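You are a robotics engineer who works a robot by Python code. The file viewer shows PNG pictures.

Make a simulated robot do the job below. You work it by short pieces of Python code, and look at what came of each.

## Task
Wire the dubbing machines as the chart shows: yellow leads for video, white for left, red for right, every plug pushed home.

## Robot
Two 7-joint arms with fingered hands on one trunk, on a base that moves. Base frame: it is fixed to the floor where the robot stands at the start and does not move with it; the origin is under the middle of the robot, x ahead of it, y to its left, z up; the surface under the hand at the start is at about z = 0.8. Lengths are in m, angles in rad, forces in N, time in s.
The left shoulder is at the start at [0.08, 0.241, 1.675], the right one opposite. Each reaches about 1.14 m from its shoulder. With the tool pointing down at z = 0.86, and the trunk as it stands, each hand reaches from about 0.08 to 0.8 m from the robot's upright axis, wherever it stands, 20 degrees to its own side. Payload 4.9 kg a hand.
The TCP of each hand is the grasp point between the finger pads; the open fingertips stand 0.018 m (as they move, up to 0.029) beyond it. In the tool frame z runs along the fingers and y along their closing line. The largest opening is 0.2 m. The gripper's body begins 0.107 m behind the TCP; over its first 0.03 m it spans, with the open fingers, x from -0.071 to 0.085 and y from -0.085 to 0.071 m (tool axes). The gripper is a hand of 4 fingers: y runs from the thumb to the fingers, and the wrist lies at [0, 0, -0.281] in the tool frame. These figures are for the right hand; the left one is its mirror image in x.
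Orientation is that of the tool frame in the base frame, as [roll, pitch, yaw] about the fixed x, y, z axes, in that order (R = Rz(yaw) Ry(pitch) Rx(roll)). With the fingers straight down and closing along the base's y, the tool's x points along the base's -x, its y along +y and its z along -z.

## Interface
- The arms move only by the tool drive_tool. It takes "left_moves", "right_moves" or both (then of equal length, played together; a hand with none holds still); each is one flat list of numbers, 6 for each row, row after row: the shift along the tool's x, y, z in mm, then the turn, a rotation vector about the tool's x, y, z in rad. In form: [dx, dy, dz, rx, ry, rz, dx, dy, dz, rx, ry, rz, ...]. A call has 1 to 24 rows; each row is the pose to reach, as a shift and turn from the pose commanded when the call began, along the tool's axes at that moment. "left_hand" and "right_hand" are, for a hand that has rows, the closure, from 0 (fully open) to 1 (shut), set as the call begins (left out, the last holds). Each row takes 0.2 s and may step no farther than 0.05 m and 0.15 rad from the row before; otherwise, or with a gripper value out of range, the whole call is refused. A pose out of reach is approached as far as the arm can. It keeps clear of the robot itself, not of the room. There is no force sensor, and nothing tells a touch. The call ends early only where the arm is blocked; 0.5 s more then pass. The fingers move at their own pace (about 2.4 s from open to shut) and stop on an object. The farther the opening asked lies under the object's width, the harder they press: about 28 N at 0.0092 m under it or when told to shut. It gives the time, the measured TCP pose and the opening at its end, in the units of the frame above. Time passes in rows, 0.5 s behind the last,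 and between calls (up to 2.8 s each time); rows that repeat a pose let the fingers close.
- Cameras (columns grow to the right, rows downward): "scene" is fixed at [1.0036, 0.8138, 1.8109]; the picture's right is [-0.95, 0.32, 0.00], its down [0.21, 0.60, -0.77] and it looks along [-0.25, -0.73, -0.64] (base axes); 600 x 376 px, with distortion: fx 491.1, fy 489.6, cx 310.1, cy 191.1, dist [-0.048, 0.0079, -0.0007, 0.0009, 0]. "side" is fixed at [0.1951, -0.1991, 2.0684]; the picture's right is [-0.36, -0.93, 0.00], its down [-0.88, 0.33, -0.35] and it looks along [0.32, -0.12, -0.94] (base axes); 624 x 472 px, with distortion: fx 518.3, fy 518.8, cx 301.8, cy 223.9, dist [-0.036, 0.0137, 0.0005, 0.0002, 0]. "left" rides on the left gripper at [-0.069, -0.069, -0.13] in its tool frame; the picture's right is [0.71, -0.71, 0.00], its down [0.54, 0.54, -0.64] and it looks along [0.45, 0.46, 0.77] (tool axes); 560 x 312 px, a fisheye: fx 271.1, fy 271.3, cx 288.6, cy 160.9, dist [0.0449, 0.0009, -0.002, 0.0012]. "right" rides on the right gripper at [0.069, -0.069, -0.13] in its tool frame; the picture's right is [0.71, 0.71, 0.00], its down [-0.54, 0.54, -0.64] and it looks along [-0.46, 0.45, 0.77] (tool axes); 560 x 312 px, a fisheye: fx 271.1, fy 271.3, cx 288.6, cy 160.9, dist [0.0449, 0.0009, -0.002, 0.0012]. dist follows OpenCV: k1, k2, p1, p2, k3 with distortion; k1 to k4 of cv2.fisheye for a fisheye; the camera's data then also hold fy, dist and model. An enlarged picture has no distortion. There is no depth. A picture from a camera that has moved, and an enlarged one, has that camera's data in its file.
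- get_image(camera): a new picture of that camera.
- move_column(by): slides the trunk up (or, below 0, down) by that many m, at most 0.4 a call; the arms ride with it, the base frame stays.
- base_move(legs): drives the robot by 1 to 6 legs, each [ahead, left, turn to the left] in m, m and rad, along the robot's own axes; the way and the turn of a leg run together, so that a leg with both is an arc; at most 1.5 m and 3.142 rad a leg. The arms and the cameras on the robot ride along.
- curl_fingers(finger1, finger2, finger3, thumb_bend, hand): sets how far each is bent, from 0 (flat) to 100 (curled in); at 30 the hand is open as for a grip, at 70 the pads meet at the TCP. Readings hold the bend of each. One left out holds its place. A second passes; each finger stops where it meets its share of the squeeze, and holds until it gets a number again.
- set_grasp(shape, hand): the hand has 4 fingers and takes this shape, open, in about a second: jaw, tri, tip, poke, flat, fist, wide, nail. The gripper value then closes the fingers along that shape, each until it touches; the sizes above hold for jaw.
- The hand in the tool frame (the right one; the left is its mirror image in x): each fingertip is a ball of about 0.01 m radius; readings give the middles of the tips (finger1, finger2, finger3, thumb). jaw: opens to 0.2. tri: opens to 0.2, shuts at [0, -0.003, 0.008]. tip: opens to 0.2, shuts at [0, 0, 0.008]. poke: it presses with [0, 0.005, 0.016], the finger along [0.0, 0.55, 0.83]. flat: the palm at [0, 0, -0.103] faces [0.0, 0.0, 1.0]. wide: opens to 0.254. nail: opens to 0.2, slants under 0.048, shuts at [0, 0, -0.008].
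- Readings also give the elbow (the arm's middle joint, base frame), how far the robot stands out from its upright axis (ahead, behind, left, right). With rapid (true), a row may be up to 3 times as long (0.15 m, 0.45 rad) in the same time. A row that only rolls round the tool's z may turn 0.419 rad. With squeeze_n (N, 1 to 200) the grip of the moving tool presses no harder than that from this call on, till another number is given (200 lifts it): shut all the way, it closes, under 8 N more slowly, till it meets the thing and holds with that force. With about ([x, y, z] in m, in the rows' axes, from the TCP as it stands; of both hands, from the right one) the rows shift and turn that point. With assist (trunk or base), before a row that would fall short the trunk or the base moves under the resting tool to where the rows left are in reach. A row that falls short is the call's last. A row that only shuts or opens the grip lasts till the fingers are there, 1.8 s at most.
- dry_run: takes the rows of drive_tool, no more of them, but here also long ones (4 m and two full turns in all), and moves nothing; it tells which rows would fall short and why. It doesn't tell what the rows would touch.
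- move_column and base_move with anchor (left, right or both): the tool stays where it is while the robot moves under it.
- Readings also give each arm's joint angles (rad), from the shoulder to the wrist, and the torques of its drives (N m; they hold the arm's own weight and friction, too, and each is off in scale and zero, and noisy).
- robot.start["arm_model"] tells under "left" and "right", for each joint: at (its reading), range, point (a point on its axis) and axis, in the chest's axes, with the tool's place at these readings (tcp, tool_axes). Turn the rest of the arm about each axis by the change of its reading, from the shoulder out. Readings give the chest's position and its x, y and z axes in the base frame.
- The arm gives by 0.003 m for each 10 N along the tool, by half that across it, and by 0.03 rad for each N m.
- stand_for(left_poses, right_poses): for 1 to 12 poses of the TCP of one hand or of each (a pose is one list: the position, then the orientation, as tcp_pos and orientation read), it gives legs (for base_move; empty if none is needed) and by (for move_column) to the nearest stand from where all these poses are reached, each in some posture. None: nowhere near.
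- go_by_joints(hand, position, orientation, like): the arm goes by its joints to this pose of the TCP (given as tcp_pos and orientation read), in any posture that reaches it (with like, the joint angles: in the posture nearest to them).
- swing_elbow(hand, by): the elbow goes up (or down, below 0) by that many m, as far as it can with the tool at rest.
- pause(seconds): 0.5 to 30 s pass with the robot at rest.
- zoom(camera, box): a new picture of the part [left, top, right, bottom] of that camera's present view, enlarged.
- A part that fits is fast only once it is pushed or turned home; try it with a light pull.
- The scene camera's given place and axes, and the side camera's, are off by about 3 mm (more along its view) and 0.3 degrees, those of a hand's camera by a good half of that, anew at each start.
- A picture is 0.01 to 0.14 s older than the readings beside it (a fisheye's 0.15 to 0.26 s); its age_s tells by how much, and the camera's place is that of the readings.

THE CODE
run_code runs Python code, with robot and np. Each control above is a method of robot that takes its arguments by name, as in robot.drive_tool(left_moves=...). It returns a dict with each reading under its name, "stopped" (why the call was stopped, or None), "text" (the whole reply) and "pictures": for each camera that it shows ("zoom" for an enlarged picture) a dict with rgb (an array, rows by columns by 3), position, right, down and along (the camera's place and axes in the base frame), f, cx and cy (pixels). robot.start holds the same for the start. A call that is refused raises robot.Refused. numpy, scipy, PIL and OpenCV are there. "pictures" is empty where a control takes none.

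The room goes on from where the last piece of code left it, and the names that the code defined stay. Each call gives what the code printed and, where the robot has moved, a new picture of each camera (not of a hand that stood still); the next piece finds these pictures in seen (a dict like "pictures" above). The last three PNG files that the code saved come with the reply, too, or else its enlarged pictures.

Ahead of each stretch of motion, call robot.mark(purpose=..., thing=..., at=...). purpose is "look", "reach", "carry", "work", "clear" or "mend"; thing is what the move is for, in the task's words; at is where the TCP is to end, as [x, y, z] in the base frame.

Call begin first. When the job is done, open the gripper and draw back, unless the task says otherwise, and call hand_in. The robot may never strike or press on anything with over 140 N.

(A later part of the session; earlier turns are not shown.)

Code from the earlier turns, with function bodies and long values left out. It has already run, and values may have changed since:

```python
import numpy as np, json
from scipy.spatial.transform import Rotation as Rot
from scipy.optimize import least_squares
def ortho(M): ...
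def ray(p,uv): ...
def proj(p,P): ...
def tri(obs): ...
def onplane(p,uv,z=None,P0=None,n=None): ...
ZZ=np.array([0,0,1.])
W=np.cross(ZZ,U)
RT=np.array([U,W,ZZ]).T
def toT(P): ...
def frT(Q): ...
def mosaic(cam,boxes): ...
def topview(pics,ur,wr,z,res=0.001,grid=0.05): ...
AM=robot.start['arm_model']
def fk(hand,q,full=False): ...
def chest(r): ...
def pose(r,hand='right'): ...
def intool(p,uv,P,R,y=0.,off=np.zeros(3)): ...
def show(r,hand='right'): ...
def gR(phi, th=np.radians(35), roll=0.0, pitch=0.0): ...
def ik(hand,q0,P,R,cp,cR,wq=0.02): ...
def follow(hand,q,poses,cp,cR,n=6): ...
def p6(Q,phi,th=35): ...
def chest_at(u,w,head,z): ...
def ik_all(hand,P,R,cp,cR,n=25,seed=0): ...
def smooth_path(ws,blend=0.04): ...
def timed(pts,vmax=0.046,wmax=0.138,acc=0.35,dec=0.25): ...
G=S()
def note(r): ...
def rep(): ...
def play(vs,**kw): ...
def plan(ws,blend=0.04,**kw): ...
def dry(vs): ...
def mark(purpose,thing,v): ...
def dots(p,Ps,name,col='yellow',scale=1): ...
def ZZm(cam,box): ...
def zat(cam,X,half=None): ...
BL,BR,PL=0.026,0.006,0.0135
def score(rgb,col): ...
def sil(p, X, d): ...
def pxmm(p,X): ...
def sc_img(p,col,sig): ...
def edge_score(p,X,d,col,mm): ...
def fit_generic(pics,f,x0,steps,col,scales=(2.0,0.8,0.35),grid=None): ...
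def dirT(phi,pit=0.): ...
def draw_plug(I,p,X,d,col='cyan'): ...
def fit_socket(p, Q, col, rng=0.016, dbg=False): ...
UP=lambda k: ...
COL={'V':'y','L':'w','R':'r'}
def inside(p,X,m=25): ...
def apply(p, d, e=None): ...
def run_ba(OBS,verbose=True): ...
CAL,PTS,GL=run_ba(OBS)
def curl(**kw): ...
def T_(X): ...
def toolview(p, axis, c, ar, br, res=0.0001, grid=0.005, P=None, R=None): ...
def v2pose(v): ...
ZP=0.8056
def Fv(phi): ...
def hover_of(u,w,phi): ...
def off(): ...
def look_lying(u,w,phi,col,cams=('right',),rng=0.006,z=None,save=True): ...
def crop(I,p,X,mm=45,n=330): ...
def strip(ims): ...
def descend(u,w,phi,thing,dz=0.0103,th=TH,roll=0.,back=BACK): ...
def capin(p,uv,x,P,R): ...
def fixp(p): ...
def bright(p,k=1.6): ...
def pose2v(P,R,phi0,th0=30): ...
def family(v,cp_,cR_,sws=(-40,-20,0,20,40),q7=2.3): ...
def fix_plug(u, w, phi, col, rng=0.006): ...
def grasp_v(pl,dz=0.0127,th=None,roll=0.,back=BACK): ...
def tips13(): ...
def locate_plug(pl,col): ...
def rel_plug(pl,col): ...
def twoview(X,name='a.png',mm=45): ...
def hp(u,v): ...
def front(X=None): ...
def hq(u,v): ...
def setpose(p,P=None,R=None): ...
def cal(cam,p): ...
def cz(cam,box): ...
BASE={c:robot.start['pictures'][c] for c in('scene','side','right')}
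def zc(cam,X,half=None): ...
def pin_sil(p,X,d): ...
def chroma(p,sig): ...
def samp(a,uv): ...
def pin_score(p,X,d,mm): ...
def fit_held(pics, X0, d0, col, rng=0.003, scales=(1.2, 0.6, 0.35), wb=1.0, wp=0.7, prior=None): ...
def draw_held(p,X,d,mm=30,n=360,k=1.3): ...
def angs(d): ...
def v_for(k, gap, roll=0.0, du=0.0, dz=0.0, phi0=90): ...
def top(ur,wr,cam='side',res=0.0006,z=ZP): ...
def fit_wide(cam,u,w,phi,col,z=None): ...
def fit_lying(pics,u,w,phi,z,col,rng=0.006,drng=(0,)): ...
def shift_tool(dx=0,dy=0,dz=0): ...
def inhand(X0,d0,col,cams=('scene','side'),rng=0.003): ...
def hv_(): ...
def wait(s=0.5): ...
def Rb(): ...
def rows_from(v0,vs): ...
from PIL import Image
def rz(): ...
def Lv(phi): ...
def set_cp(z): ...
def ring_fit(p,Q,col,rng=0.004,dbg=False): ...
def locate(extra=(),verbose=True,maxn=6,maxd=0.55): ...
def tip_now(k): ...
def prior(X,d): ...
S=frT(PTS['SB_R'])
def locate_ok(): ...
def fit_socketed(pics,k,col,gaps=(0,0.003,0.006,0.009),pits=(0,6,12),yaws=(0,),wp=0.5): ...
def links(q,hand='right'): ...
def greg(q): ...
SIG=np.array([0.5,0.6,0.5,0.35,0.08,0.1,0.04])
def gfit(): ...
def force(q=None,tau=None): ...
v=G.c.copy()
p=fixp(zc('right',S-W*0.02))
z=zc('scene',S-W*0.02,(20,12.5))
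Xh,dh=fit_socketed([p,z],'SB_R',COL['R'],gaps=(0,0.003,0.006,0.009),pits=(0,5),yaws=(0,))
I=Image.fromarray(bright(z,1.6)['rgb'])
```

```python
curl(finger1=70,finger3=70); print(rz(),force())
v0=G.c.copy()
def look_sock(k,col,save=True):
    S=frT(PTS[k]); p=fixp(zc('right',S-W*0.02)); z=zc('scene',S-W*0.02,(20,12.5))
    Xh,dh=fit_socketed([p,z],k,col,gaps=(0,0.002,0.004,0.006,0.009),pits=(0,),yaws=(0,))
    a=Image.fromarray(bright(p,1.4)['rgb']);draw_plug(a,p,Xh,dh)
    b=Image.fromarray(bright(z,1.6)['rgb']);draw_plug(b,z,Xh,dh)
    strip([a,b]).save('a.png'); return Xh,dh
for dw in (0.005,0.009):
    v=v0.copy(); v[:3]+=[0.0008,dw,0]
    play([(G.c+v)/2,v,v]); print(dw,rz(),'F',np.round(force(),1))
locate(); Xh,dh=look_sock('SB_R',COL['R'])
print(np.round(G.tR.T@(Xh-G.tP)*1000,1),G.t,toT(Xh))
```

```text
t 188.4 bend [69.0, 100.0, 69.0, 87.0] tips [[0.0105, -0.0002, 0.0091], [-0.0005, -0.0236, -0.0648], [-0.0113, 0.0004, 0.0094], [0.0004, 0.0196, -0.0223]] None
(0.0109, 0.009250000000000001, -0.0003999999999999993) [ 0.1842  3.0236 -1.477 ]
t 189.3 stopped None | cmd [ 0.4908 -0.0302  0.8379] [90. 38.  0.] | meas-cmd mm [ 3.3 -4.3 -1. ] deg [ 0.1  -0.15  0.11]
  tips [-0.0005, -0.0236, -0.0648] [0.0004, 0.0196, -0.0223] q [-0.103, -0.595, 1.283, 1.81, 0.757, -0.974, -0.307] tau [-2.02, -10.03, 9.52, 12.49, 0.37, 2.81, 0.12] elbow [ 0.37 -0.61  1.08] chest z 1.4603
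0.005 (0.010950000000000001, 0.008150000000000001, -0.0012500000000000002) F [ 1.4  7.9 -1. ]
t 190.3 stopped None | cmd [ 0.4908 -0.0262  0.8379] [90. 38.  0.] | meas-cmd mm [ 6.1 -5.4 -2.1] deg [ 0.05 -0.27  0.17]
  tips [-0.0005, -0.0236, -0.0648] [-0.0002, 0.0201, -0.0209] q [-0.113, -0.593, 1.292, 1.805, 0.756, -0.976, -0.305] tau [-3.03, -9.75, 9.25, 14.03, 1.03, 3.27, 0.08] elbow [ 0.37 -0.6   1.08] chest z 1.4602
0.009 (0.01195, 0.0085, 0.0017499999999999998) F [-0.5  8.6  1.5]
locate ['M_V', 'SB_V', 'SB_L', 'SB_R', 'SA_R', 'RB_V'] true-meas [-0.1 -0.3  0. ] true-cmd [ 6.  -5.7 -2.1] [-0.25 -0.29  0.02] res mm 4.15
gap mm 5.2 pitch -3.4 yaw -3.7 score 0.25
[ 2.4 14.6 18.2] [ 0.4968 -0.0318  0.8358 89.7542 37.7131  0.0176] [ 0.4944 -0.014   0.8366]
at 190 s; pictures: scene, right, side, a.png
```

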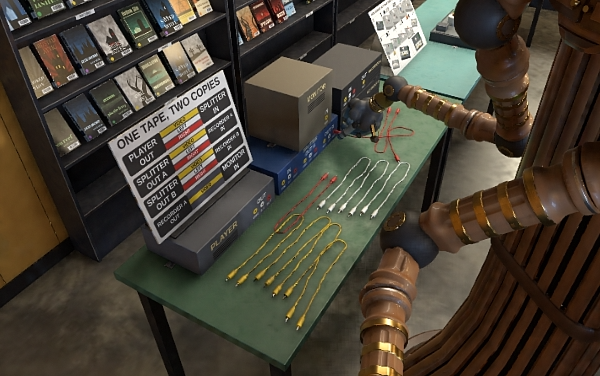

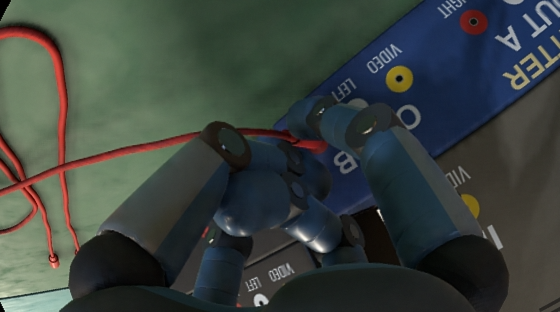

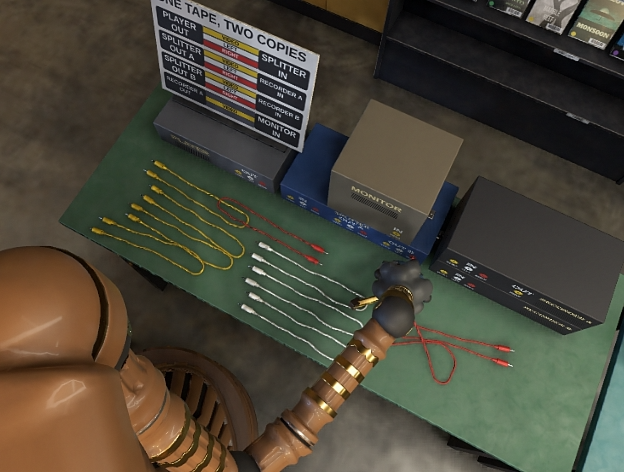

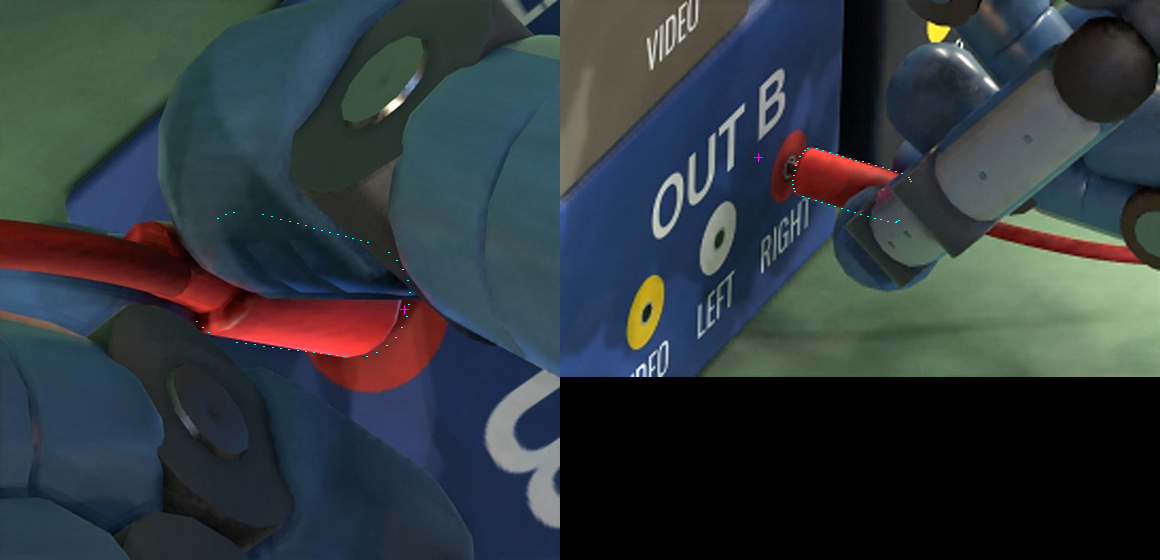

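```python
curl(finger1=100,finger3=100); print(rz(),np.round(force(),1))
v0=G.c.copy()
for dw in (0.003,0.006):
    v=v0.copy(); v[:3]+=[-0.0005,dw,-dw*0.25]
    play([(G.c+v)/2,v,v]); print(dw,rz(),'F',np.round(force(),1))
    if rz()[0]>0.0128: break
locate(); Xh,dh=look_sock('SB_R',COL['R'])
print(np.round(G.tR.T@(Xh-G.tP)*1000,1),G.t,toT(Xh))
```

```text
t 191.4 bend [69.0, 100.0, 70.0, 86.0] tips [[0.0121, -0.0027, 0.0081], [-0.0005, -0.0236, -0.0648], [-0.0104, -0.0014, 0.0083], [0.0001, 0.02, -0.0238]] None
(0.01125, 0.008199999999999999, 0.0008500000000000001) [-0.1  4.5  0.2]
t 192.0 stopped None | cmd [ 0.4903 -0.0232  0.8372] [90. 38.  0.] | meas-cmd mm [ 5.  -6.7 -0.6] deg [ 0.05 -0.09  0.17]
  tips [0.0001, -0.0255, -0.0653] [0.0001, 0.02, -0.0238] q [-0.122, -0.59, 1.299, 1.799, 0.754, -0.976, -0.304] tau [-2.73, -9.84, 9.38, 12.62, 0.66, 2.81, 0.11] elbow [ 0.37 -0.6   1.08] chest z 1.4596
0.003 (0.0112, 0.008199999999999999, 0.0008999999999999998) F [ 0.4  8.2 -1. ]
t 193.1 stopped None | cmd [ 0.4903 -0.0202  0.8364] [90. 38.  0.] | meas-cmd mm [ 5.8 -7.7 -0.5] deg [-0.07 -0.21  0.  ]
  tips [0.0001, -0.0255, -0.0653] [0.0001, 0.02, -0.0238] q [-0.134, -0.588, 1.307, 1.794, 0.75, -0.977, -0.302] tau [-4.57, -8.25, 8.53, 13.35, 1.04, 3.66, 0.13] elbow [ 0.37 -0.6   1.08] chest z 1.4596
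0.006 (0.01105, 0.0076500000000000005, 0.0008500000000000001) F [-0.2 13.2 -2.1]
locate ['M_V', 'SB_V', 'SB_L', 'SA_R', 'SB_R', 'RB_V'] true-meas [ 0.5  0.6 -0.4] true-cmd [ 6.4 -7.1 -0.9] [-0.17 -0.21  0.1 ] res mm 6.53
gap mm 5.5 pitch -3.3 yaw -7.3 score 0.29
[ 3.5 11.  15.1] [ 0.4967 -0.0272  0.8355 89.8272 37.7907  0.1043] [ 0.4933 -0.0142  0.8366]
at 193 s; pictures: scene, right, side, a.png
```

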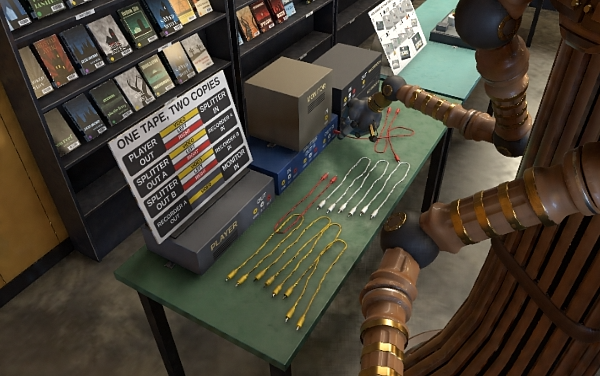

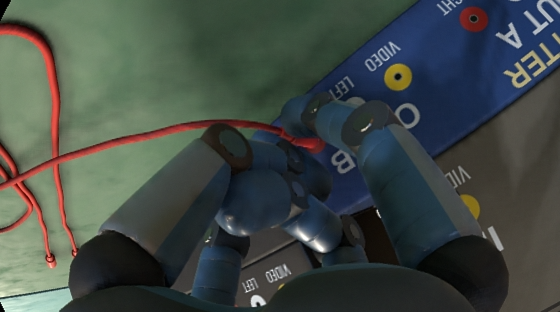

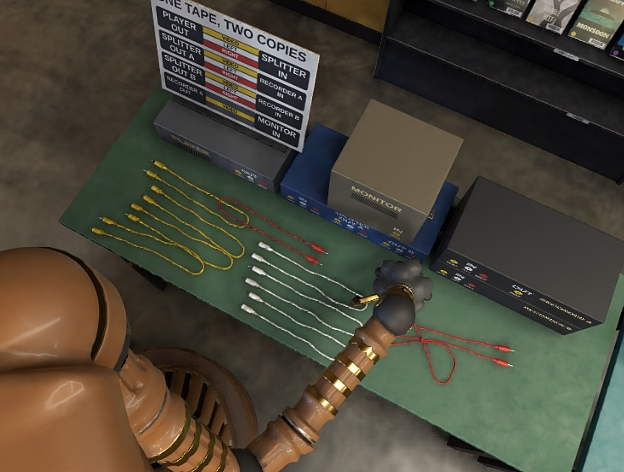

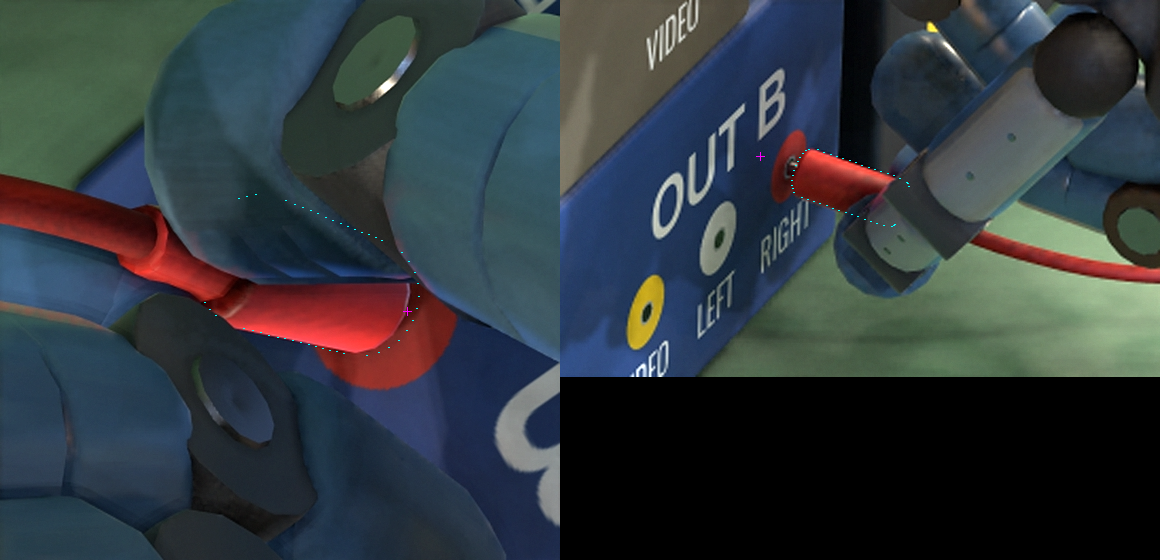

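```python
ims=[]
for k in ['SB_V','SA_R','M_V']:
    Xk=frT(PTS[k]);p=zc('right',Xk,(12,12)); ims.append(Image.fromarray(bright(p,1.6)['rgb']).resize((450,450),Image.LANCZOS))
strip(ims).save('a.png')
for k in ['SI_V','SA_V','SA_R','SB_V','SB_L','M_V']:
    p=zc('scene',frT(PTS[k]),(20,12.5));Qn,uv,q=fit_socket(p,PTS[k],COL[k[-1]],rng=0.004);print(k,np.round((Qn-PTS[k])*1000,1),round(q,2),PTS[k])
z=zc('side',S-W*0.01,(20,15)); z2=zc('scene',S-W*0.01,(12,7.5))
a=Image.fromarray(bright(z,1.5)['rgb']);draw_plug(a,z,Xh,dh)
strip([a,Image.fromarray(bright(z2,1.8)['rgb'])]).save('b.png')
```

```text
SI_V [ 0.3  0.  -0.3] 0.79 [0.153  0.0032 0.8355]
SA_V [ 0.3  0.  -0.2] 0.76 [0.2881 0.0036 0.8355]
SA_R [ 0.4  0.  -0.2] 0.74 [0.3602 0.0038 0.8355]
SB_V [ 0.3  0.  -0.2] 0.71 [0.4235 0.0039 0.8355]
SB_L [ 0.8  0.  -0.5] 0.26 [0.4595 0.004  0.8355]
M_V [ 0.3  0.  -0.2] 0.75 [0.4343 0.004  0.9257]
at 193 s; pictures: a.png, b.png
```

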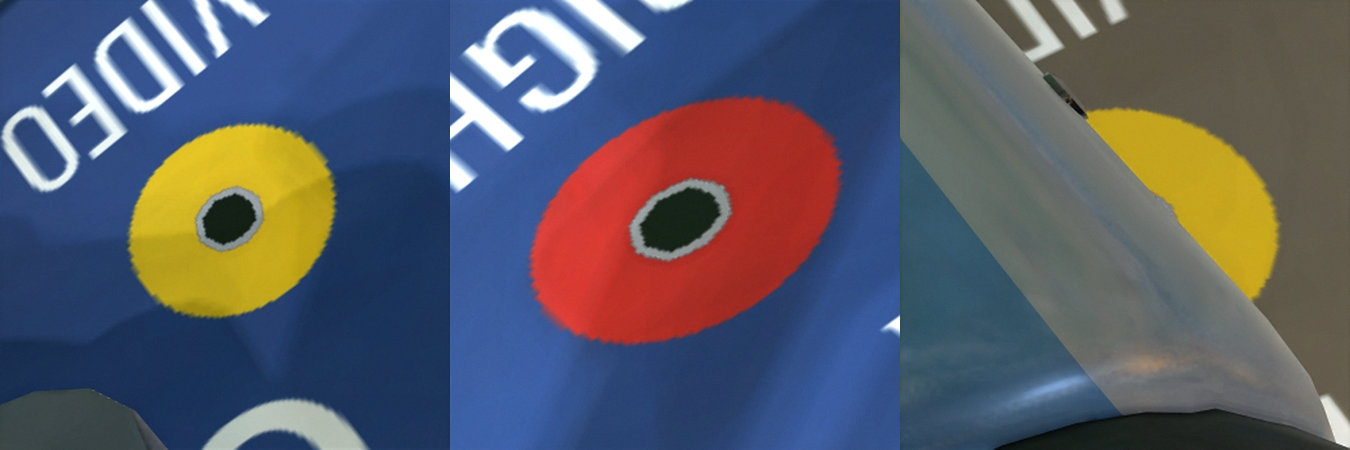

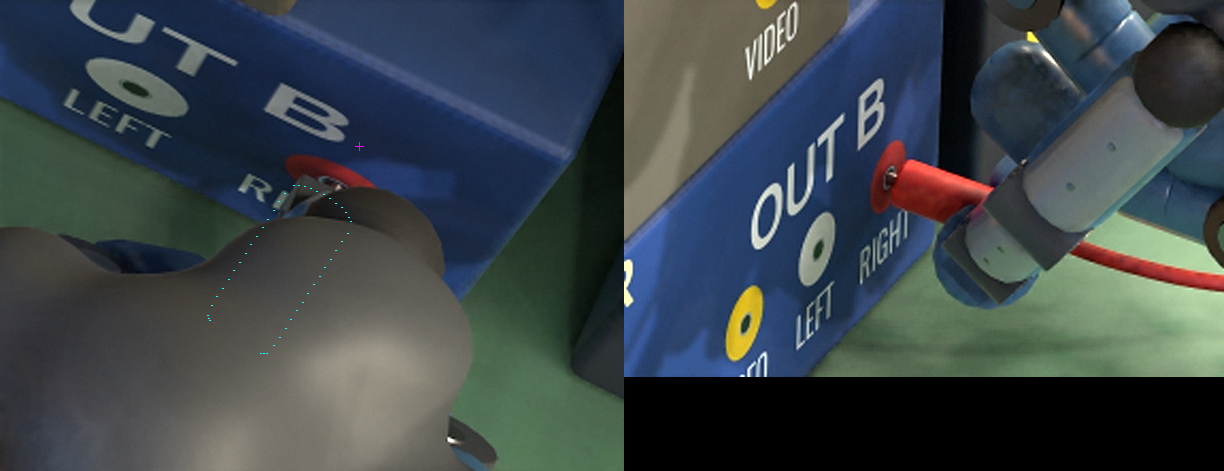

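```python
v0=G.c.copy()
for dw in (0.004,):
    v=v0.copy(); v[:3]+=[0,dw,0.0007]
    play([(G.c+v)/2,v,v]); print(dw,G.r['right_fingertips'],'F',np.round(force(),1))
locate(); Xh,dh=look_sock('SB_R',COL['R'])
print(np.round(G.tR.T@(Xh-G.tP)*1000,1),G.t,toT(Xh))
```

```text
t 193.9 stopped None | cmd [ 0.4903 -0.0162  0.8371] [90. 38.  0.] | meas-cmd mm [ 7.1 -5.2 -0. ] deg [ 0.1  -0.44  0.  ]
  tips [0.0004, -0.0237, -0.0648] [0.0001, 0.02, -0.0238] q [-0.15, -0.586, 1.319, 1.789, 0.747, -0.983, -0.297] tau [-4.05, -8.18, 8.62, 13.94, 0.95, 3.73, 0.14] elbow [ 0.37 -0.59  1.08] chest z 1.4601
0.004 [[0.0116, -0.0058, 0.0086], [0.0004, -0.0237, -0.0648], [-0.0099, -0.0064, 0.0071], [0.0001, 0.02, -0.0238]] F [-0.1 12.8 -1.1]
locate ['M_V', 'SB_V', 'SB_L', 'SB_R', 'SA_R'] true-meas [-0.6 -1.9  0.2] true-cmd [ 6.5 -7.2  0.1] [ 0.13 -0.44 -0.04] res mm 0.42
gap mm -1.1 pitch 0.5 yaw -2.9 score 0.21
[ 1.8 11.3 18.9] [ 0.4968 -0.0233  0.8372 90.1323 37.5567 -0.0413] [ 0.495  -0.0078  0.8354]
at 194 s; pictures: scene, right, side, a.png
```

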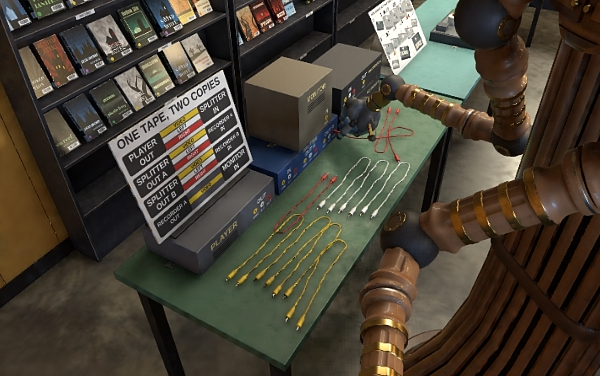

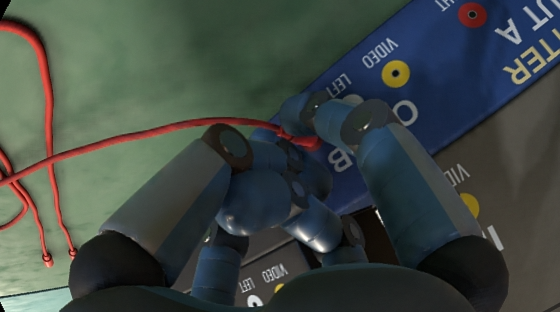

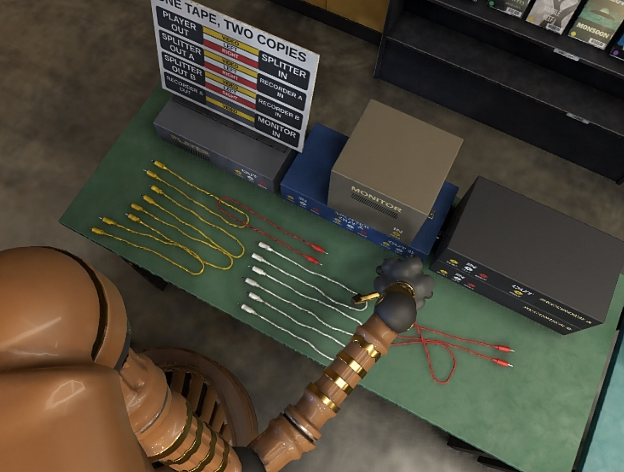

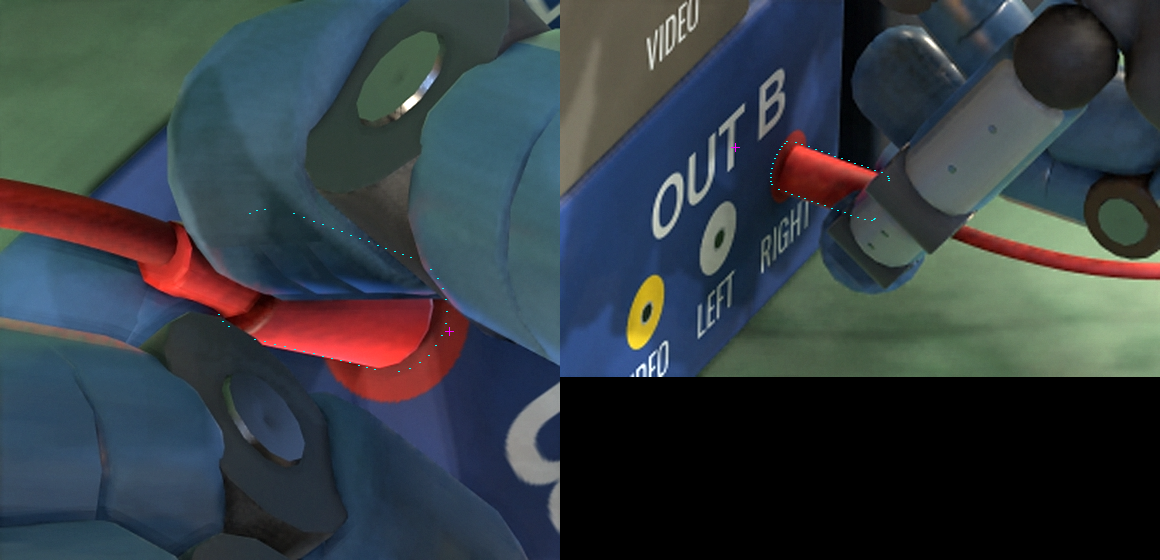

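```python
v0=G.c.copy()
for dw in (0.0035,):
    v=v0.copy(); v[:3]+=[0,dw,0.0005]
    play([(G.c+v)/2,v,v]); print(dw,G.r['right_fingertips'],'F',np.round(force(),1))
locate()
p=fixp(zc('right',S-W*0.01,(25,25))); z=zc('scene',S-W*0.01,(10,6.27))
Xs=S-W*BL/2
a=Image.fromarray(bright(p,1.4)['rgb']);draw_plug(a,p,Xs,W)
b=Image.fromarray(bright(z,1.6)['rgb']);draw_plug(b,z,Xs,W)
strip([a,b]).save('a.png')
```

```text
t 194.8 stopped None | cmd [ 0.4903 -0.0127  0.8376] [90. 38.  0.] | meas-cmd mm [ 6.3 -7.9 -1.2] deg [ 0.1  -0.49 -0.06]
  tips [0.0002, -0.0242, -0.0638] [0.0001, 0.02, -0.0238] q [-0.162, -0.585, 1.328, 1.785, 0.745, -0.984, -0.295] tau [-6.26, -7.05, 9.33, 14.2, 1.05, 4.8, 0.11] elbow [ 0.38 -0.6   1.08] chest z 1.4591
0.0035 [[0.0122, -0.0073, 0.0081], [0.0002, -0.0242, -0.0638], [-0.0098, -0.0056, 0.0072], [0.0001, 0.02, -0.0238]] F [ 0.8 18.8 -2.8]
locate ['M_V', 'SB_V', 'SB_L', 'SB_R', 'SA_R', 'RB_V'] true-meas [0.5 0.3 1.1] true-cmd [ 6.8 -7.6 -0.1] [ 0.23 -0.49 -0.2 ] res mm 3.05
at 195 s; pictures: scene, side, a.png
```

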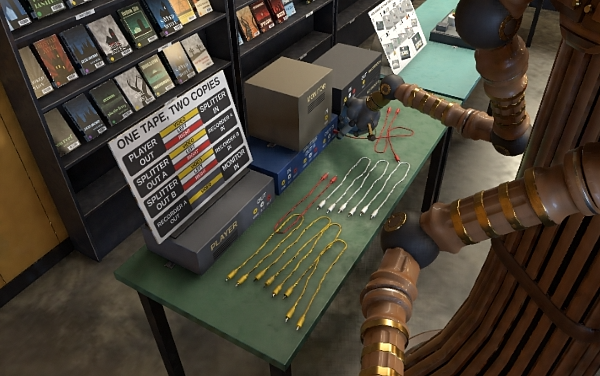

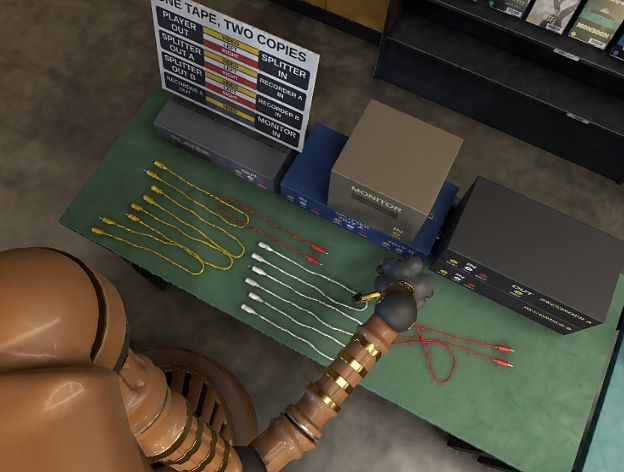

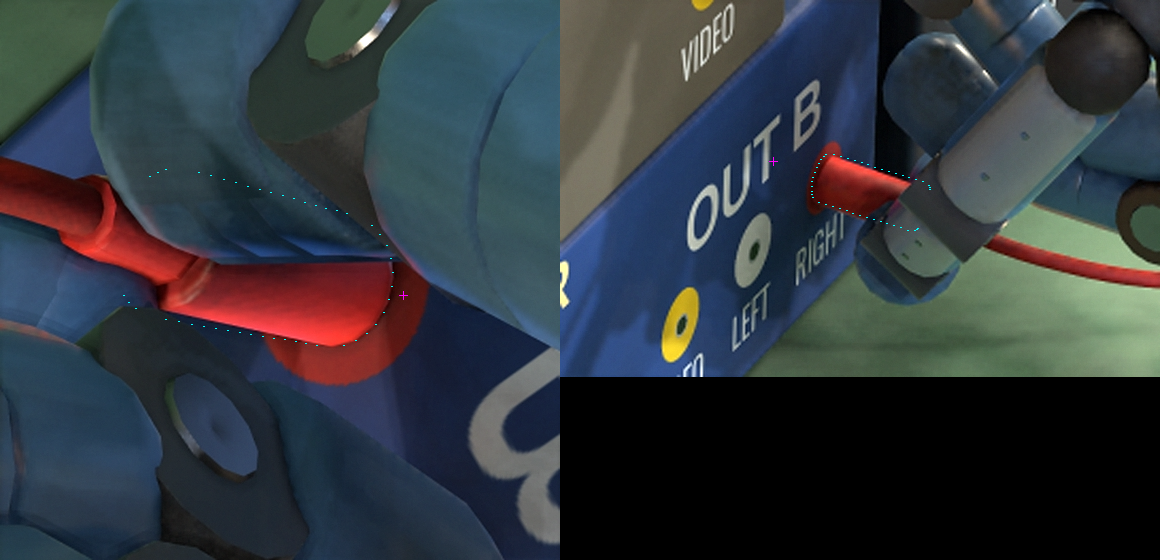

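```python
mark('work','red lead, first plug, light pull',G.c)
v0=G.c.copy()
for dw in (0.011,0.014,0.017,0.02):
    v=v0.copy(); v[:3]+=[0,-dw,0.0]
    play([(G.c+v)/2,v,v]); F=force(); print(dw,G.r['right_fingertips'],'F',np.round(F,1))
    if F[1]<-2: break
locate()
p=fixp(zc('right',S-W*0.01,(25,25))); z=zc('scene',S-W*0.01,(10,6.27))
a=Image.fromarray(bright(p,1.4)['rgb']);draw_plug(a,p,Xs,W)
b=Image.fromarray(bright(z,1.6)['rgb']);draw_plug(b,z,Xs,W)
strip([a,b]).save('a.png')
```

```text
t 195.4 stopped None | cmd [ 0.4903 -0.0237  0.8376] [90. 38.  0.] | meas-cmd mm [ 4.9 -2.3 -2.8] deg [ 0.22 -0.15 -0.06]
  tips [-0.0004, -0.0248, -0.0661] [-0.0007, 0.0198, -0.0219] q [-0.127, -0.588, 1.3, 1.796, 0.75, -0.972, -0.304] tau [-1.45, -10.98, 8.34, 12.06, 0.88, 2.04, 0.05] elbow [ 0.37 -0.6   1.08] chest z 1.4601
0.011 [[0.0127, -0.0013, 0.0082], [-0.0004, -0.0248, -0.0661], [-0.0097, -0.0003, 0.0081], [-0.0007, 0.0198, -0.0219]] F [-1.1  4.2 -0.2]
t 196.5 stopped None | cmd [ 0.4903 -0.0267  0.8376] [90. 38.  0.] | meas-cmd mm [ 4.4 -0.5 -1.9] deg [0.05 0.02 0.06]
  tips [-0.0004, -0.0248, -0.0661] [0.0002, 0.0199, -0.024] q [-0.119, -0.588, 1.293, 1.803, 0.75, -0.97, -0.304] tau [-0.63, -11.16, 8.68, 12.12, 0.72, 1.29, 0.11] elbow [ 0.37 -0.6   1.08] chest z 1.4601
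0.014 [[0.0122, 0.0004, 0.007], [-0.0004, -0.0248, -0.0661], [-0.0098, 0.0, 0.0081], [0.0002, 0.0199, -0.024]] F [-1.5  0.2  1. ]
t 197.2 stopped None | cmd [ 0.4903 -0.0297  0.8376] [90. 38.  0.] | meas-cmd mm [ 4.8  1.  -1.9] deg [-0.01  0.08  0.17]
  tips [-0.0003, -0.0241, -0.0634] [0.0002, 0.02, -0.0217] q [-0.112, -0.59, 1.29, 1.805, 0.754, -0.969, -0.305] tau [0.48, -13.24, 9.05, 11.13, 0.69, 0.66, 0.0] elbow [ 0.37 -0.6   1.08] chest z 1.4595
0.017 [[0.0118, 0.0003, 0.0086], [-0.0003, -0.0241, -0.0634], [-0.0106, 0.001, 0.0083], [0.0002, 0.02, -0.0217]] F [-1.7 -3.5  1.7]
locate ['M_V', 'SB_V', 'SB_L', 'SA_R', 'SB_R', 'RB_V'] true-meas [-0.   0.3  0.1] true-cmd [ 4.8  1.3 -1.8] [-0.01  0.06 -0.08] res mm 1.67
at 197 s; pictures: scene, right, side, a.png
```

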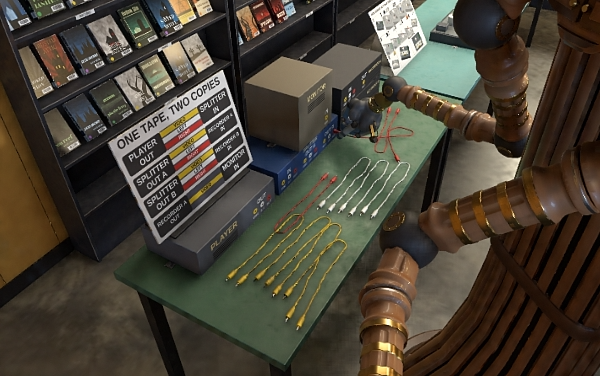

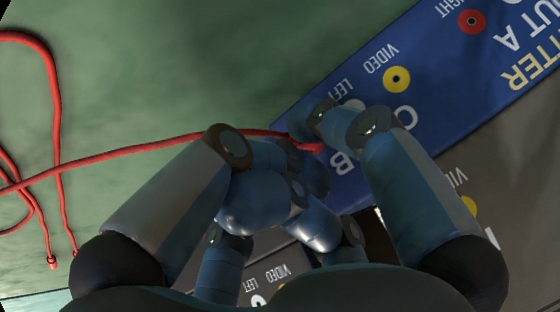

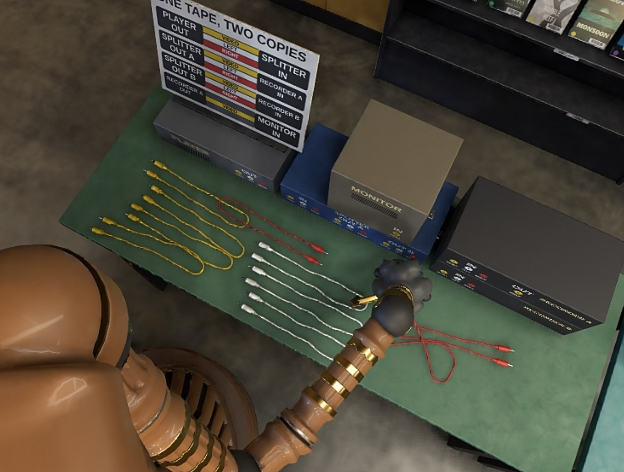

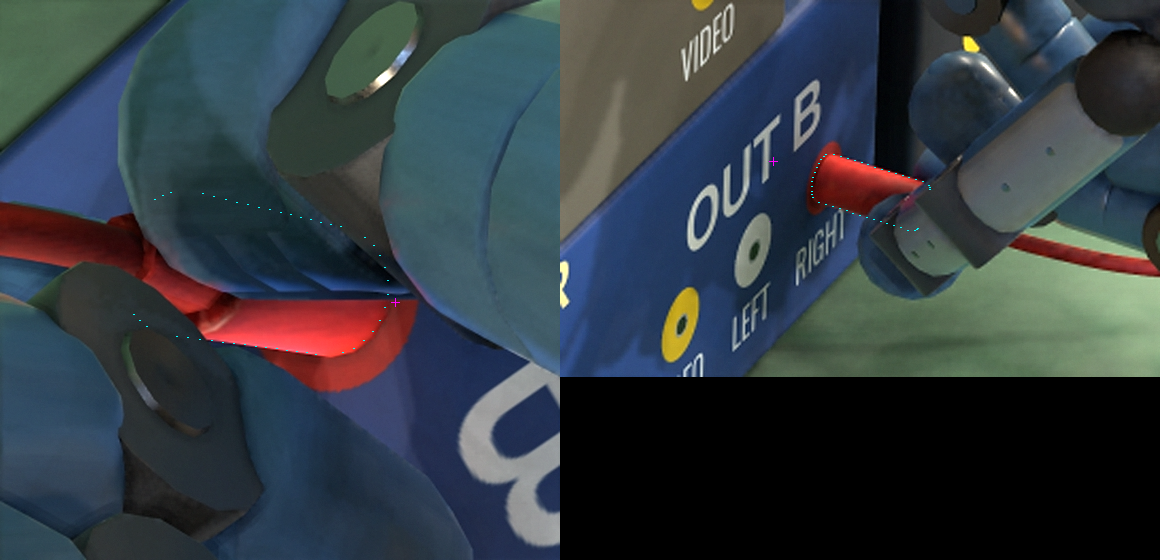

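```python
G.used.add('SB_R')
base=cal('right',BASE['right'])
def tool_pt(uv,y):
    d=G.R.T@ray(base,np.array(uv,float)).ravel(); o=G.R.T@(base['position']-G.P); t=(y-o[1])/d[1]; return o+t*d
for name,tipxz,dip,pip in [('closed',(0.0104,-0.0109),(331,109),(397,106)),('t149',(0.0203,-0.0044),(345,97),(409,98)),('t165',(0.0122,-0.0013),(327,105),(388,109)),('t176',(0.0173,0.0035),(331,104),(386,108)),('t178',(0.022,0.0073),(337,99),(384,105)),('t181',(0.013,0.0105),(322,104),(364,128))]:
    for y in (-0.0125,):
        a=tool_pt(dip,y);b=tool_pt(pip,y)
        print(name,'DIP',np.round(a[[0,2]]*1000,1),'PIP',np.round(b[[0,2]]*1000,1),'distal len %.1f slant %.0f'%(np.hypot(a[0]-tipxz[0],a[2]-tipxz[1])*1000,np.degrees(np.arctan2(a[0]-tipxz[0],tipxz[1]-a[2]))),'mid len %.1f ang %.0f'%(np.linalg.norm(a-b)*1000,np.degrees(np.arctan2(b[0]-a[0],a[2]-b[2]))))
top((0.3,0.9),(-0.36,0.02),'side',res=0.0006).save('a.png')
top((0.3,0.9),(-0.36,0.02),'scene',res=0.0006).save('b.png')
```

```text
Traceback (most recent call last):
  File "code129", line 8, in <module>
    a=tool_pt(dip,y);b=tool_pt(pip,y)
  File "code129", line 5, in tool_pt
    d=G.R.T@ray(base,np.array(uv,float)).ravel(); o=G.R.T@(base['position']-G.P); t=(y-o[1])/d[1]; return o+t*d
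            ^^^^^^^^^^^^^^^^^^^^^^^^^^^^^^^^^^
AttributeError: 'tuple' object has no attribute 'ravel'
at 197 s; pictures: none, as the robot has not moved
```

```python
def tool_pt(uv,y):
    o,d=ray(base,np.array(uv,float)); d=G.R.T@np.ravel(d); o=G.R.T@(o-G.P); t=(y-o[1])/d[1]; return o+t*d
for name,tipxz,dip,pip in [('closed',(0.0104,-0.0109),(331,109),(397,106)),('t149',(0.0203,-0.0044),(345,97),(409,98)),('t165',(0.0122,-0.0013),(327,105),(388,109)),('t176',(0.0173,0.0035),(331,104),(386,108)),('t178',(0.022,0.0073),(337,99),(384,105)),('t181',(0.013,0.0105),(322,104),(364,128))]:
    for y in (-0.0125,):
        a=tool_pt(dip,y);b=tool_pt(pip,y)
        print(name,'DIP',np.round(a[[0,2]]*1000,1),'PIP',np.round(b[[0,2]]*1000,1),'distal len %.1f slant %.0f'%(np.hypot(a[0]-tipxz[0],a[2]-tipxz[1])*1000,np.degrees(np.arctan2(a[0]-tipxz[0],tipxz[1]-a[2]))),'mid len %.1f ang %.0f'%(np.linalg.norm(a-b)*1000,np.degrees(np.arctan2(b[0]-a[0],a[2]-b[2]))))
top((0.3,0.9),(-0.36,0.02),'side',res=0.0006).save('a.png')
top((0.3,0.9),(-0.36,0.02),'scene',res=0.0006).save('b.png')
```

```text
closed DIP [ 39.2 -21.4] PIP [ 64.7 -50.1] distal len 30.7 slant 70 mid len 38.4 ang 41
t149 DIP [ 47.7 -20.7] PIP [ 69.7 -50.5] distal len 31.8 slant 59 mid len 37.1 ang 36
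t165 DIP [ 37.7 -15.5] PIP [ 61.4 -48.4] distal len 29.2 slant 61 mid len 40.5 ang 36
t176 DIP [ 39.9 -17.4] PIP [ 61.  -47.1] distal len 30.8 slant 47 mid len 36.4 ang 35
t178 DIP [ 43.6 -17.2] PIP [ 60.9 -44.8] distal len 32.7 slant 41 mid len 32.5 ang 32
t181 DIP [ 35.1 -11.2] PIP [ 50.4 -49. ] distal len 31.0 slant 46 mid len 40.8 ang 22
at 197 s; pictures: a.png, b.png
```

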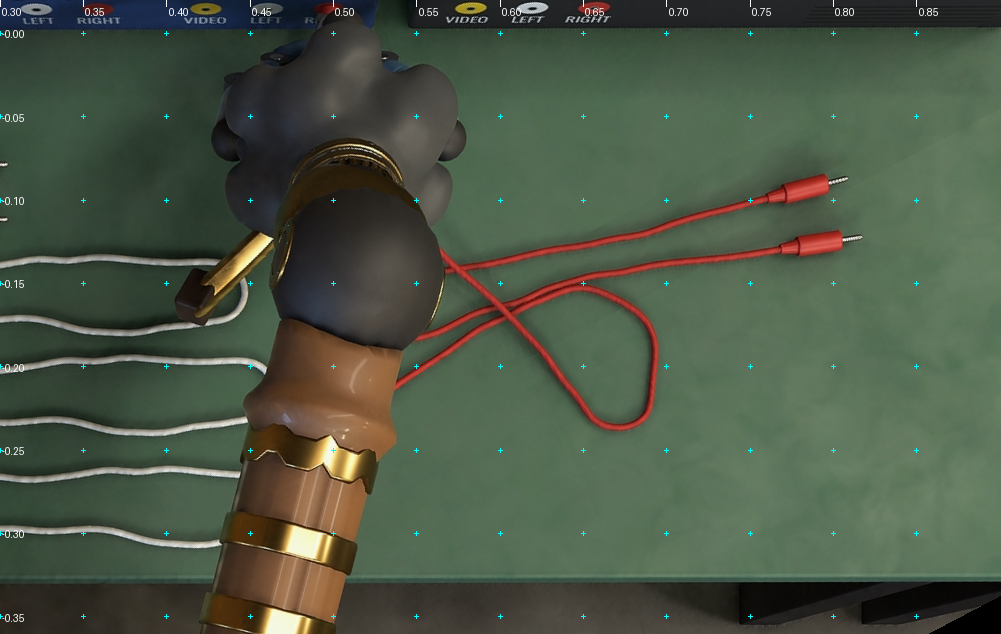

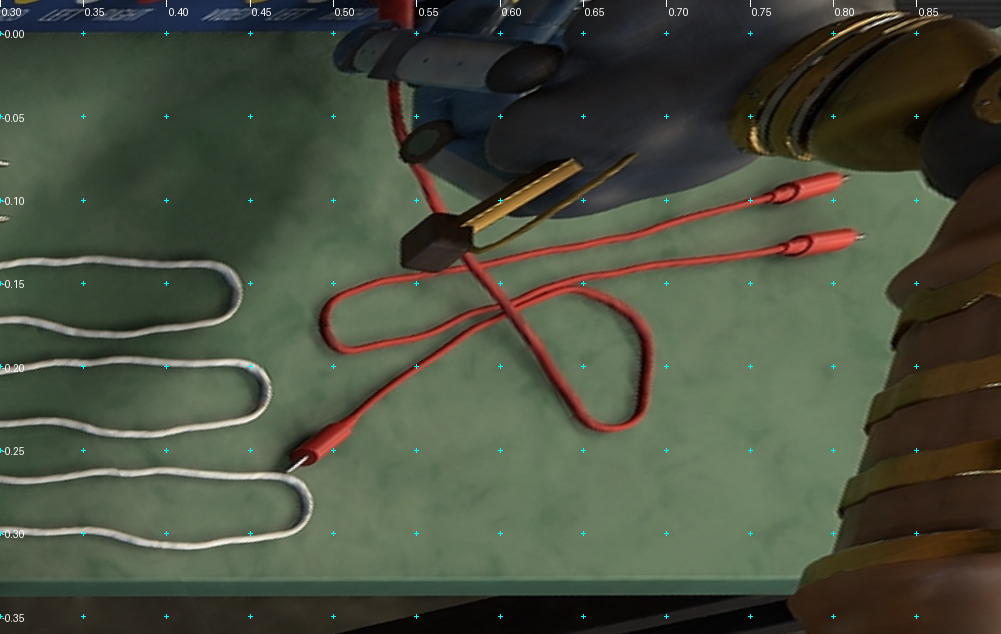

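```python
def tool_px(uv,x):
    o,d=ray(base,np.array(uv,float)); d=G.R.T@np.ravel(d); o=G.R.T@(o-G.P); t=(x-o[0])/d[0]; return o+t*d
for nm,uv in [('thumb PIP',(230,143)),('thumb DIP',(291,160)),('f2 DIP?',(297,192)),('f2 PIP',(353,231))]:
    print(nm,[np.round(tool_px(uv,x)*1000,1) for x in (0.0125,0.015)])
p=cal('right',robot.get_image(camera='right')['pictures']['right'])
z=zc('scene',G.P-G.R[:,2]*0.04,(40,25))
toolview(bright(z,1.8),0,0.0,(-0.09,0.09),(-0.13,0.03),res=0.00025,grid=0.01).save('a.png')
toolview(bright(cz('right',[170,60,400,290]),1.3),0,0.0125,(-0.07,0.07),(-0.10,0.03),res=0.0002,grid=0.01).save('b.png')
```

```text
thumb PIP [array([ 12.5, -43. , -51.3]), array([ 15. , -44.2, -54.8])]
thumb DIP [array([ 12.5, -11.5, -34.2]), array([ 15. , -14.1, -38.4])]
f2 DIP? [array([ 12.5,  -8.1, -52. ]), array([ 15. , -10.8, -55.4])]
f2 PIP [array([ 12.5,  32.4, -52.1]), array([ 15. ,  27.9, -55.6])]
at 197 s; pictures: a.png, b.png
```

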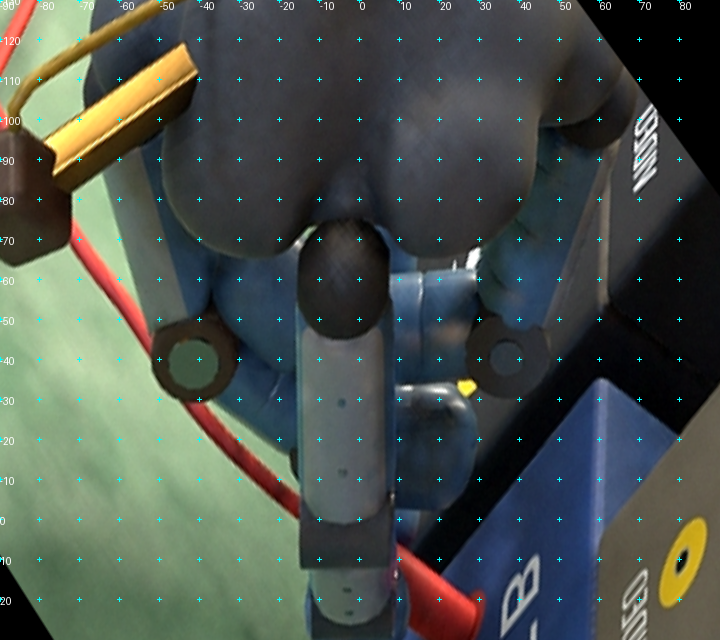

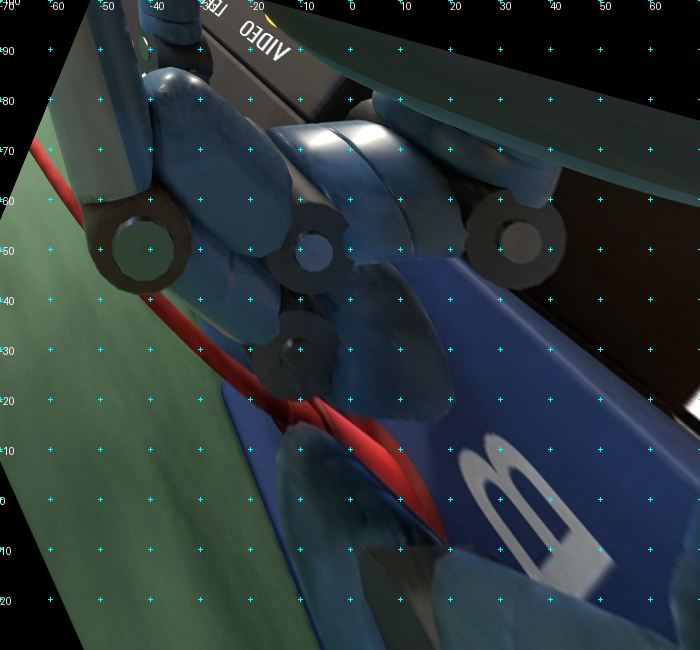

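```python
pf=fix_plug(0.495,-0.246,218,COL['R']); print(pf)
def dry(vs):
    idx=np.unique(np.linspace(0,len(vs)-1,min(len(vs),24)).round().astype(int))
    r=robot.dry_run(right_moves=rows_from(G.c,[vs[i] for i in idx])); print(r['text'].split('\n')[0][:600]); return 'every row' in r['text']
print([ (np.round(a,2)) for a in AM['right']['range']])
h=grasp_v(pf,dz=0.04,back=0.004)
up=G.c.copy(); up[:3]+=[0,-0.05,0.045]
vs=plan([up,h]); print(len(vs)); dry(vs)
cp_,cR_=chest(G.r)
def track(vs,q=None,cp=None,cR=None):
    q=np.array(G.r['right_joint angles']) if q is None else q
    cp0,cR0=chest(G.r); cp=cp0 if cp is None else cp; cR=cR0 if cR is None else cR
    out=[]
    for v in vs:
        P,R=v2pose(v); res=ik('right',q,P,R,cp,cR); q=res[0] if isinstance(res,tuple) else res; out.append(res)
    return out
o=track(vs); print(o[-1])
Image.new('RGB',(8,8)).save('a.png')
```

```text
plug [([0.4933, -0.2423, 222.8459], 0.01), ([0.4929, -0.2462, 217.2575], 0.49)]
[  0.4929  -0.2462 217.2575]
[array([-1.87,  1.87]), array([-1.15,  2.16]), array([-2.57,  2.57]), array([0.03, 2.57]), array([-2.86,  2.86]), array([-2.01,  2.01]), array([-3.,  3.])]
21
every row is in reach
(array([-0.6147, -1.0778,  1.253 ,  1.3622,  1.5645, -1.6917, -2.4297]), np.float64(1.0793060059372967e-07), np.float64(5.684531932225683e-07))
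at 197 s; pictures: scene, side, a.png
```

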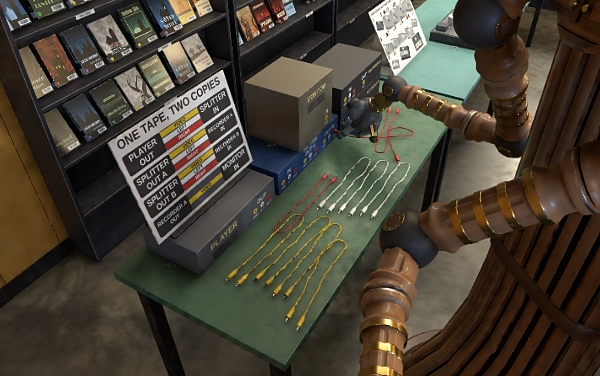

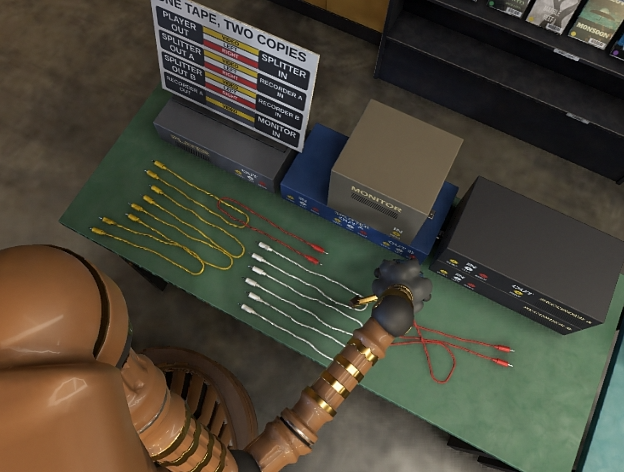

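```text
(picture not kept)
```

```python
set_cp(-0.004); G.off=np.array([0.0052,-0.0014,-0.0018,0,0,0])
mark('clear','red lead, first plug',G.c)
v=G.c.copy(); v[1]+=0.002
play([v],squeeze_n=1); print(rz(),force())
curl(finger1=30,finger3=30); print(rz())
h=grasp_v(pf,dz=0.038,back=0.004)-G.off
up=G.c.copy(); up[:3]+=[0,-0.045,0.04]
mark('reach','red lead, second plug',h)
play(plan([up,h]),squeeze_n=200); print(rz())
Image.new('RGB',(8,8)).save('a.png')
```

```text
t 197.9 stopped None | cmd [ 0.4903 -0.0351  0.8471] [90. 38. -0.] | meas-cmd mm [ 4.7 -0.6 -1.5] deg [-0.01  0.08  0.17]
  tips [0.0011, -0.0242, -0.0659] [-0.0001, 0.0199, -0.0212] q [-0.115, -0.59, 1.292, 1.805, 0.752, -0.972, -0.304] tau [0.03, -12.4, 9.36, 11.54, 0.64, 1.09, 0.07] elbow [ 0.37 -0.6   1.08] chest z 1.4595
(0.011300000000000001, 0.0079, 0.00019999999999999966) [-1.1812 -1.4047  1.4582]
t 199.2 bend [66.0, 100.0, 66.0, 86.0] tips [[0.0173, 0.0013, 0.0099], [0.0002, -0.0232, -0.0659], [-0.0165, -0.0005, 0.0118], [-0.0001, 0.0199, -0.0212]] None
(0.0169, 0.01085, 0.0003999999999999993)
t 203.8 stopped None | cmd [ 0.4909 -0.2423  0.8394] [217.3  38.    0. ] | meas-cmd mm [ 4.8 -1.3 -2.5] deg [-0.01 -0.09  0.11]
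  tips [0.0001, -0.0243, -0.0646] [0.0001, 0.0205, -0.0223] q [-0.583, -1.021, 1.286, 1.367, 1.492, -1.724, -2.436] tau [-0.22, -26.84, 12.17, 4.39, 0.87, -0.91, 0.07] elbow [ 0.53 -0.51  1.22] chest z 1.4598
(0.11044999999999999, 0.0079, -0.0001500000000000043)
at 204 s; pictures: scene, right, side, a.png
```

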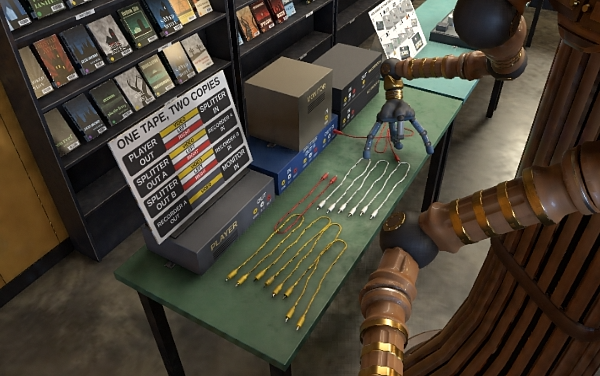

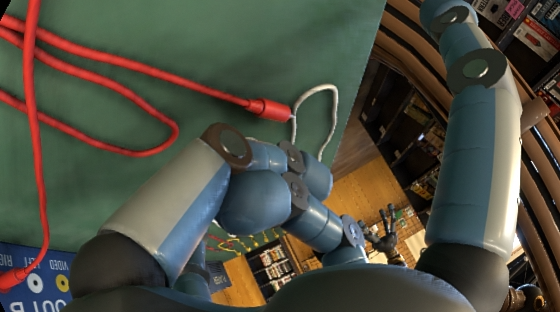

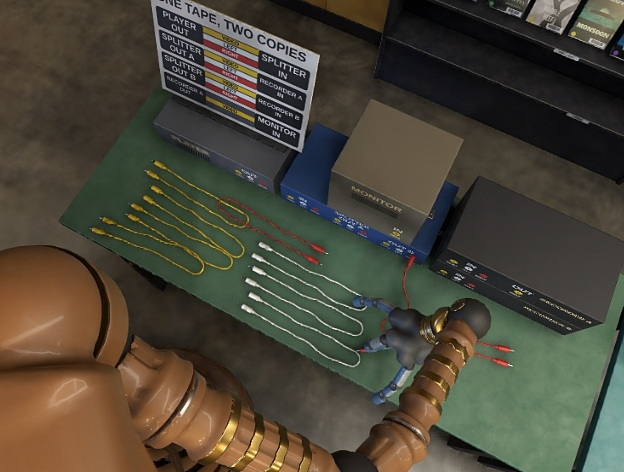

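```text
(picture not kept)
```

```python
pf2=fix_plug(*pf,COL['R'],rng=0.003)
locate(extra=[(*pf2,COL['R'])])
X=frT([pf2[0],pf2[1],ZP])
p=fixp(zc('right',X)); x,q=fit_lying([p],*pf2,ZP,COL['R'],0.003); print(x,q)
s_=zc('scene',X); sd=zc('side',X)
x3,q=fit_lying([p,s_],*x,ZP,COL['R'],0.001); print(x3,q)
strip([draw_held(a,frT([x[0],x[1],ZP]),dirT(x[2]),mm=40) for a in (p,s_,sd)]).save('a.png')
```

```text
plug [([0.4919, -0.2464, 217.6771], 0.26), ([0.493, -0.246, 217.9181], 0.47)]
locate ['SB_L', 'SB_V', 'SA_R', 'SA_V', 'plug'] true-meas [ 1.2  0.2 -0.4] true-cmd [ 6.  -1.1 -3. ] [-0.28 -0.02 -0.28] res mm 3.49
[  0.4926  -0.2459 218.408 ] 0.6823709607124329
[  0.4928  -0.2459 218.4239] 0.5647122859954834
at 204 s; pictures: a.png
```

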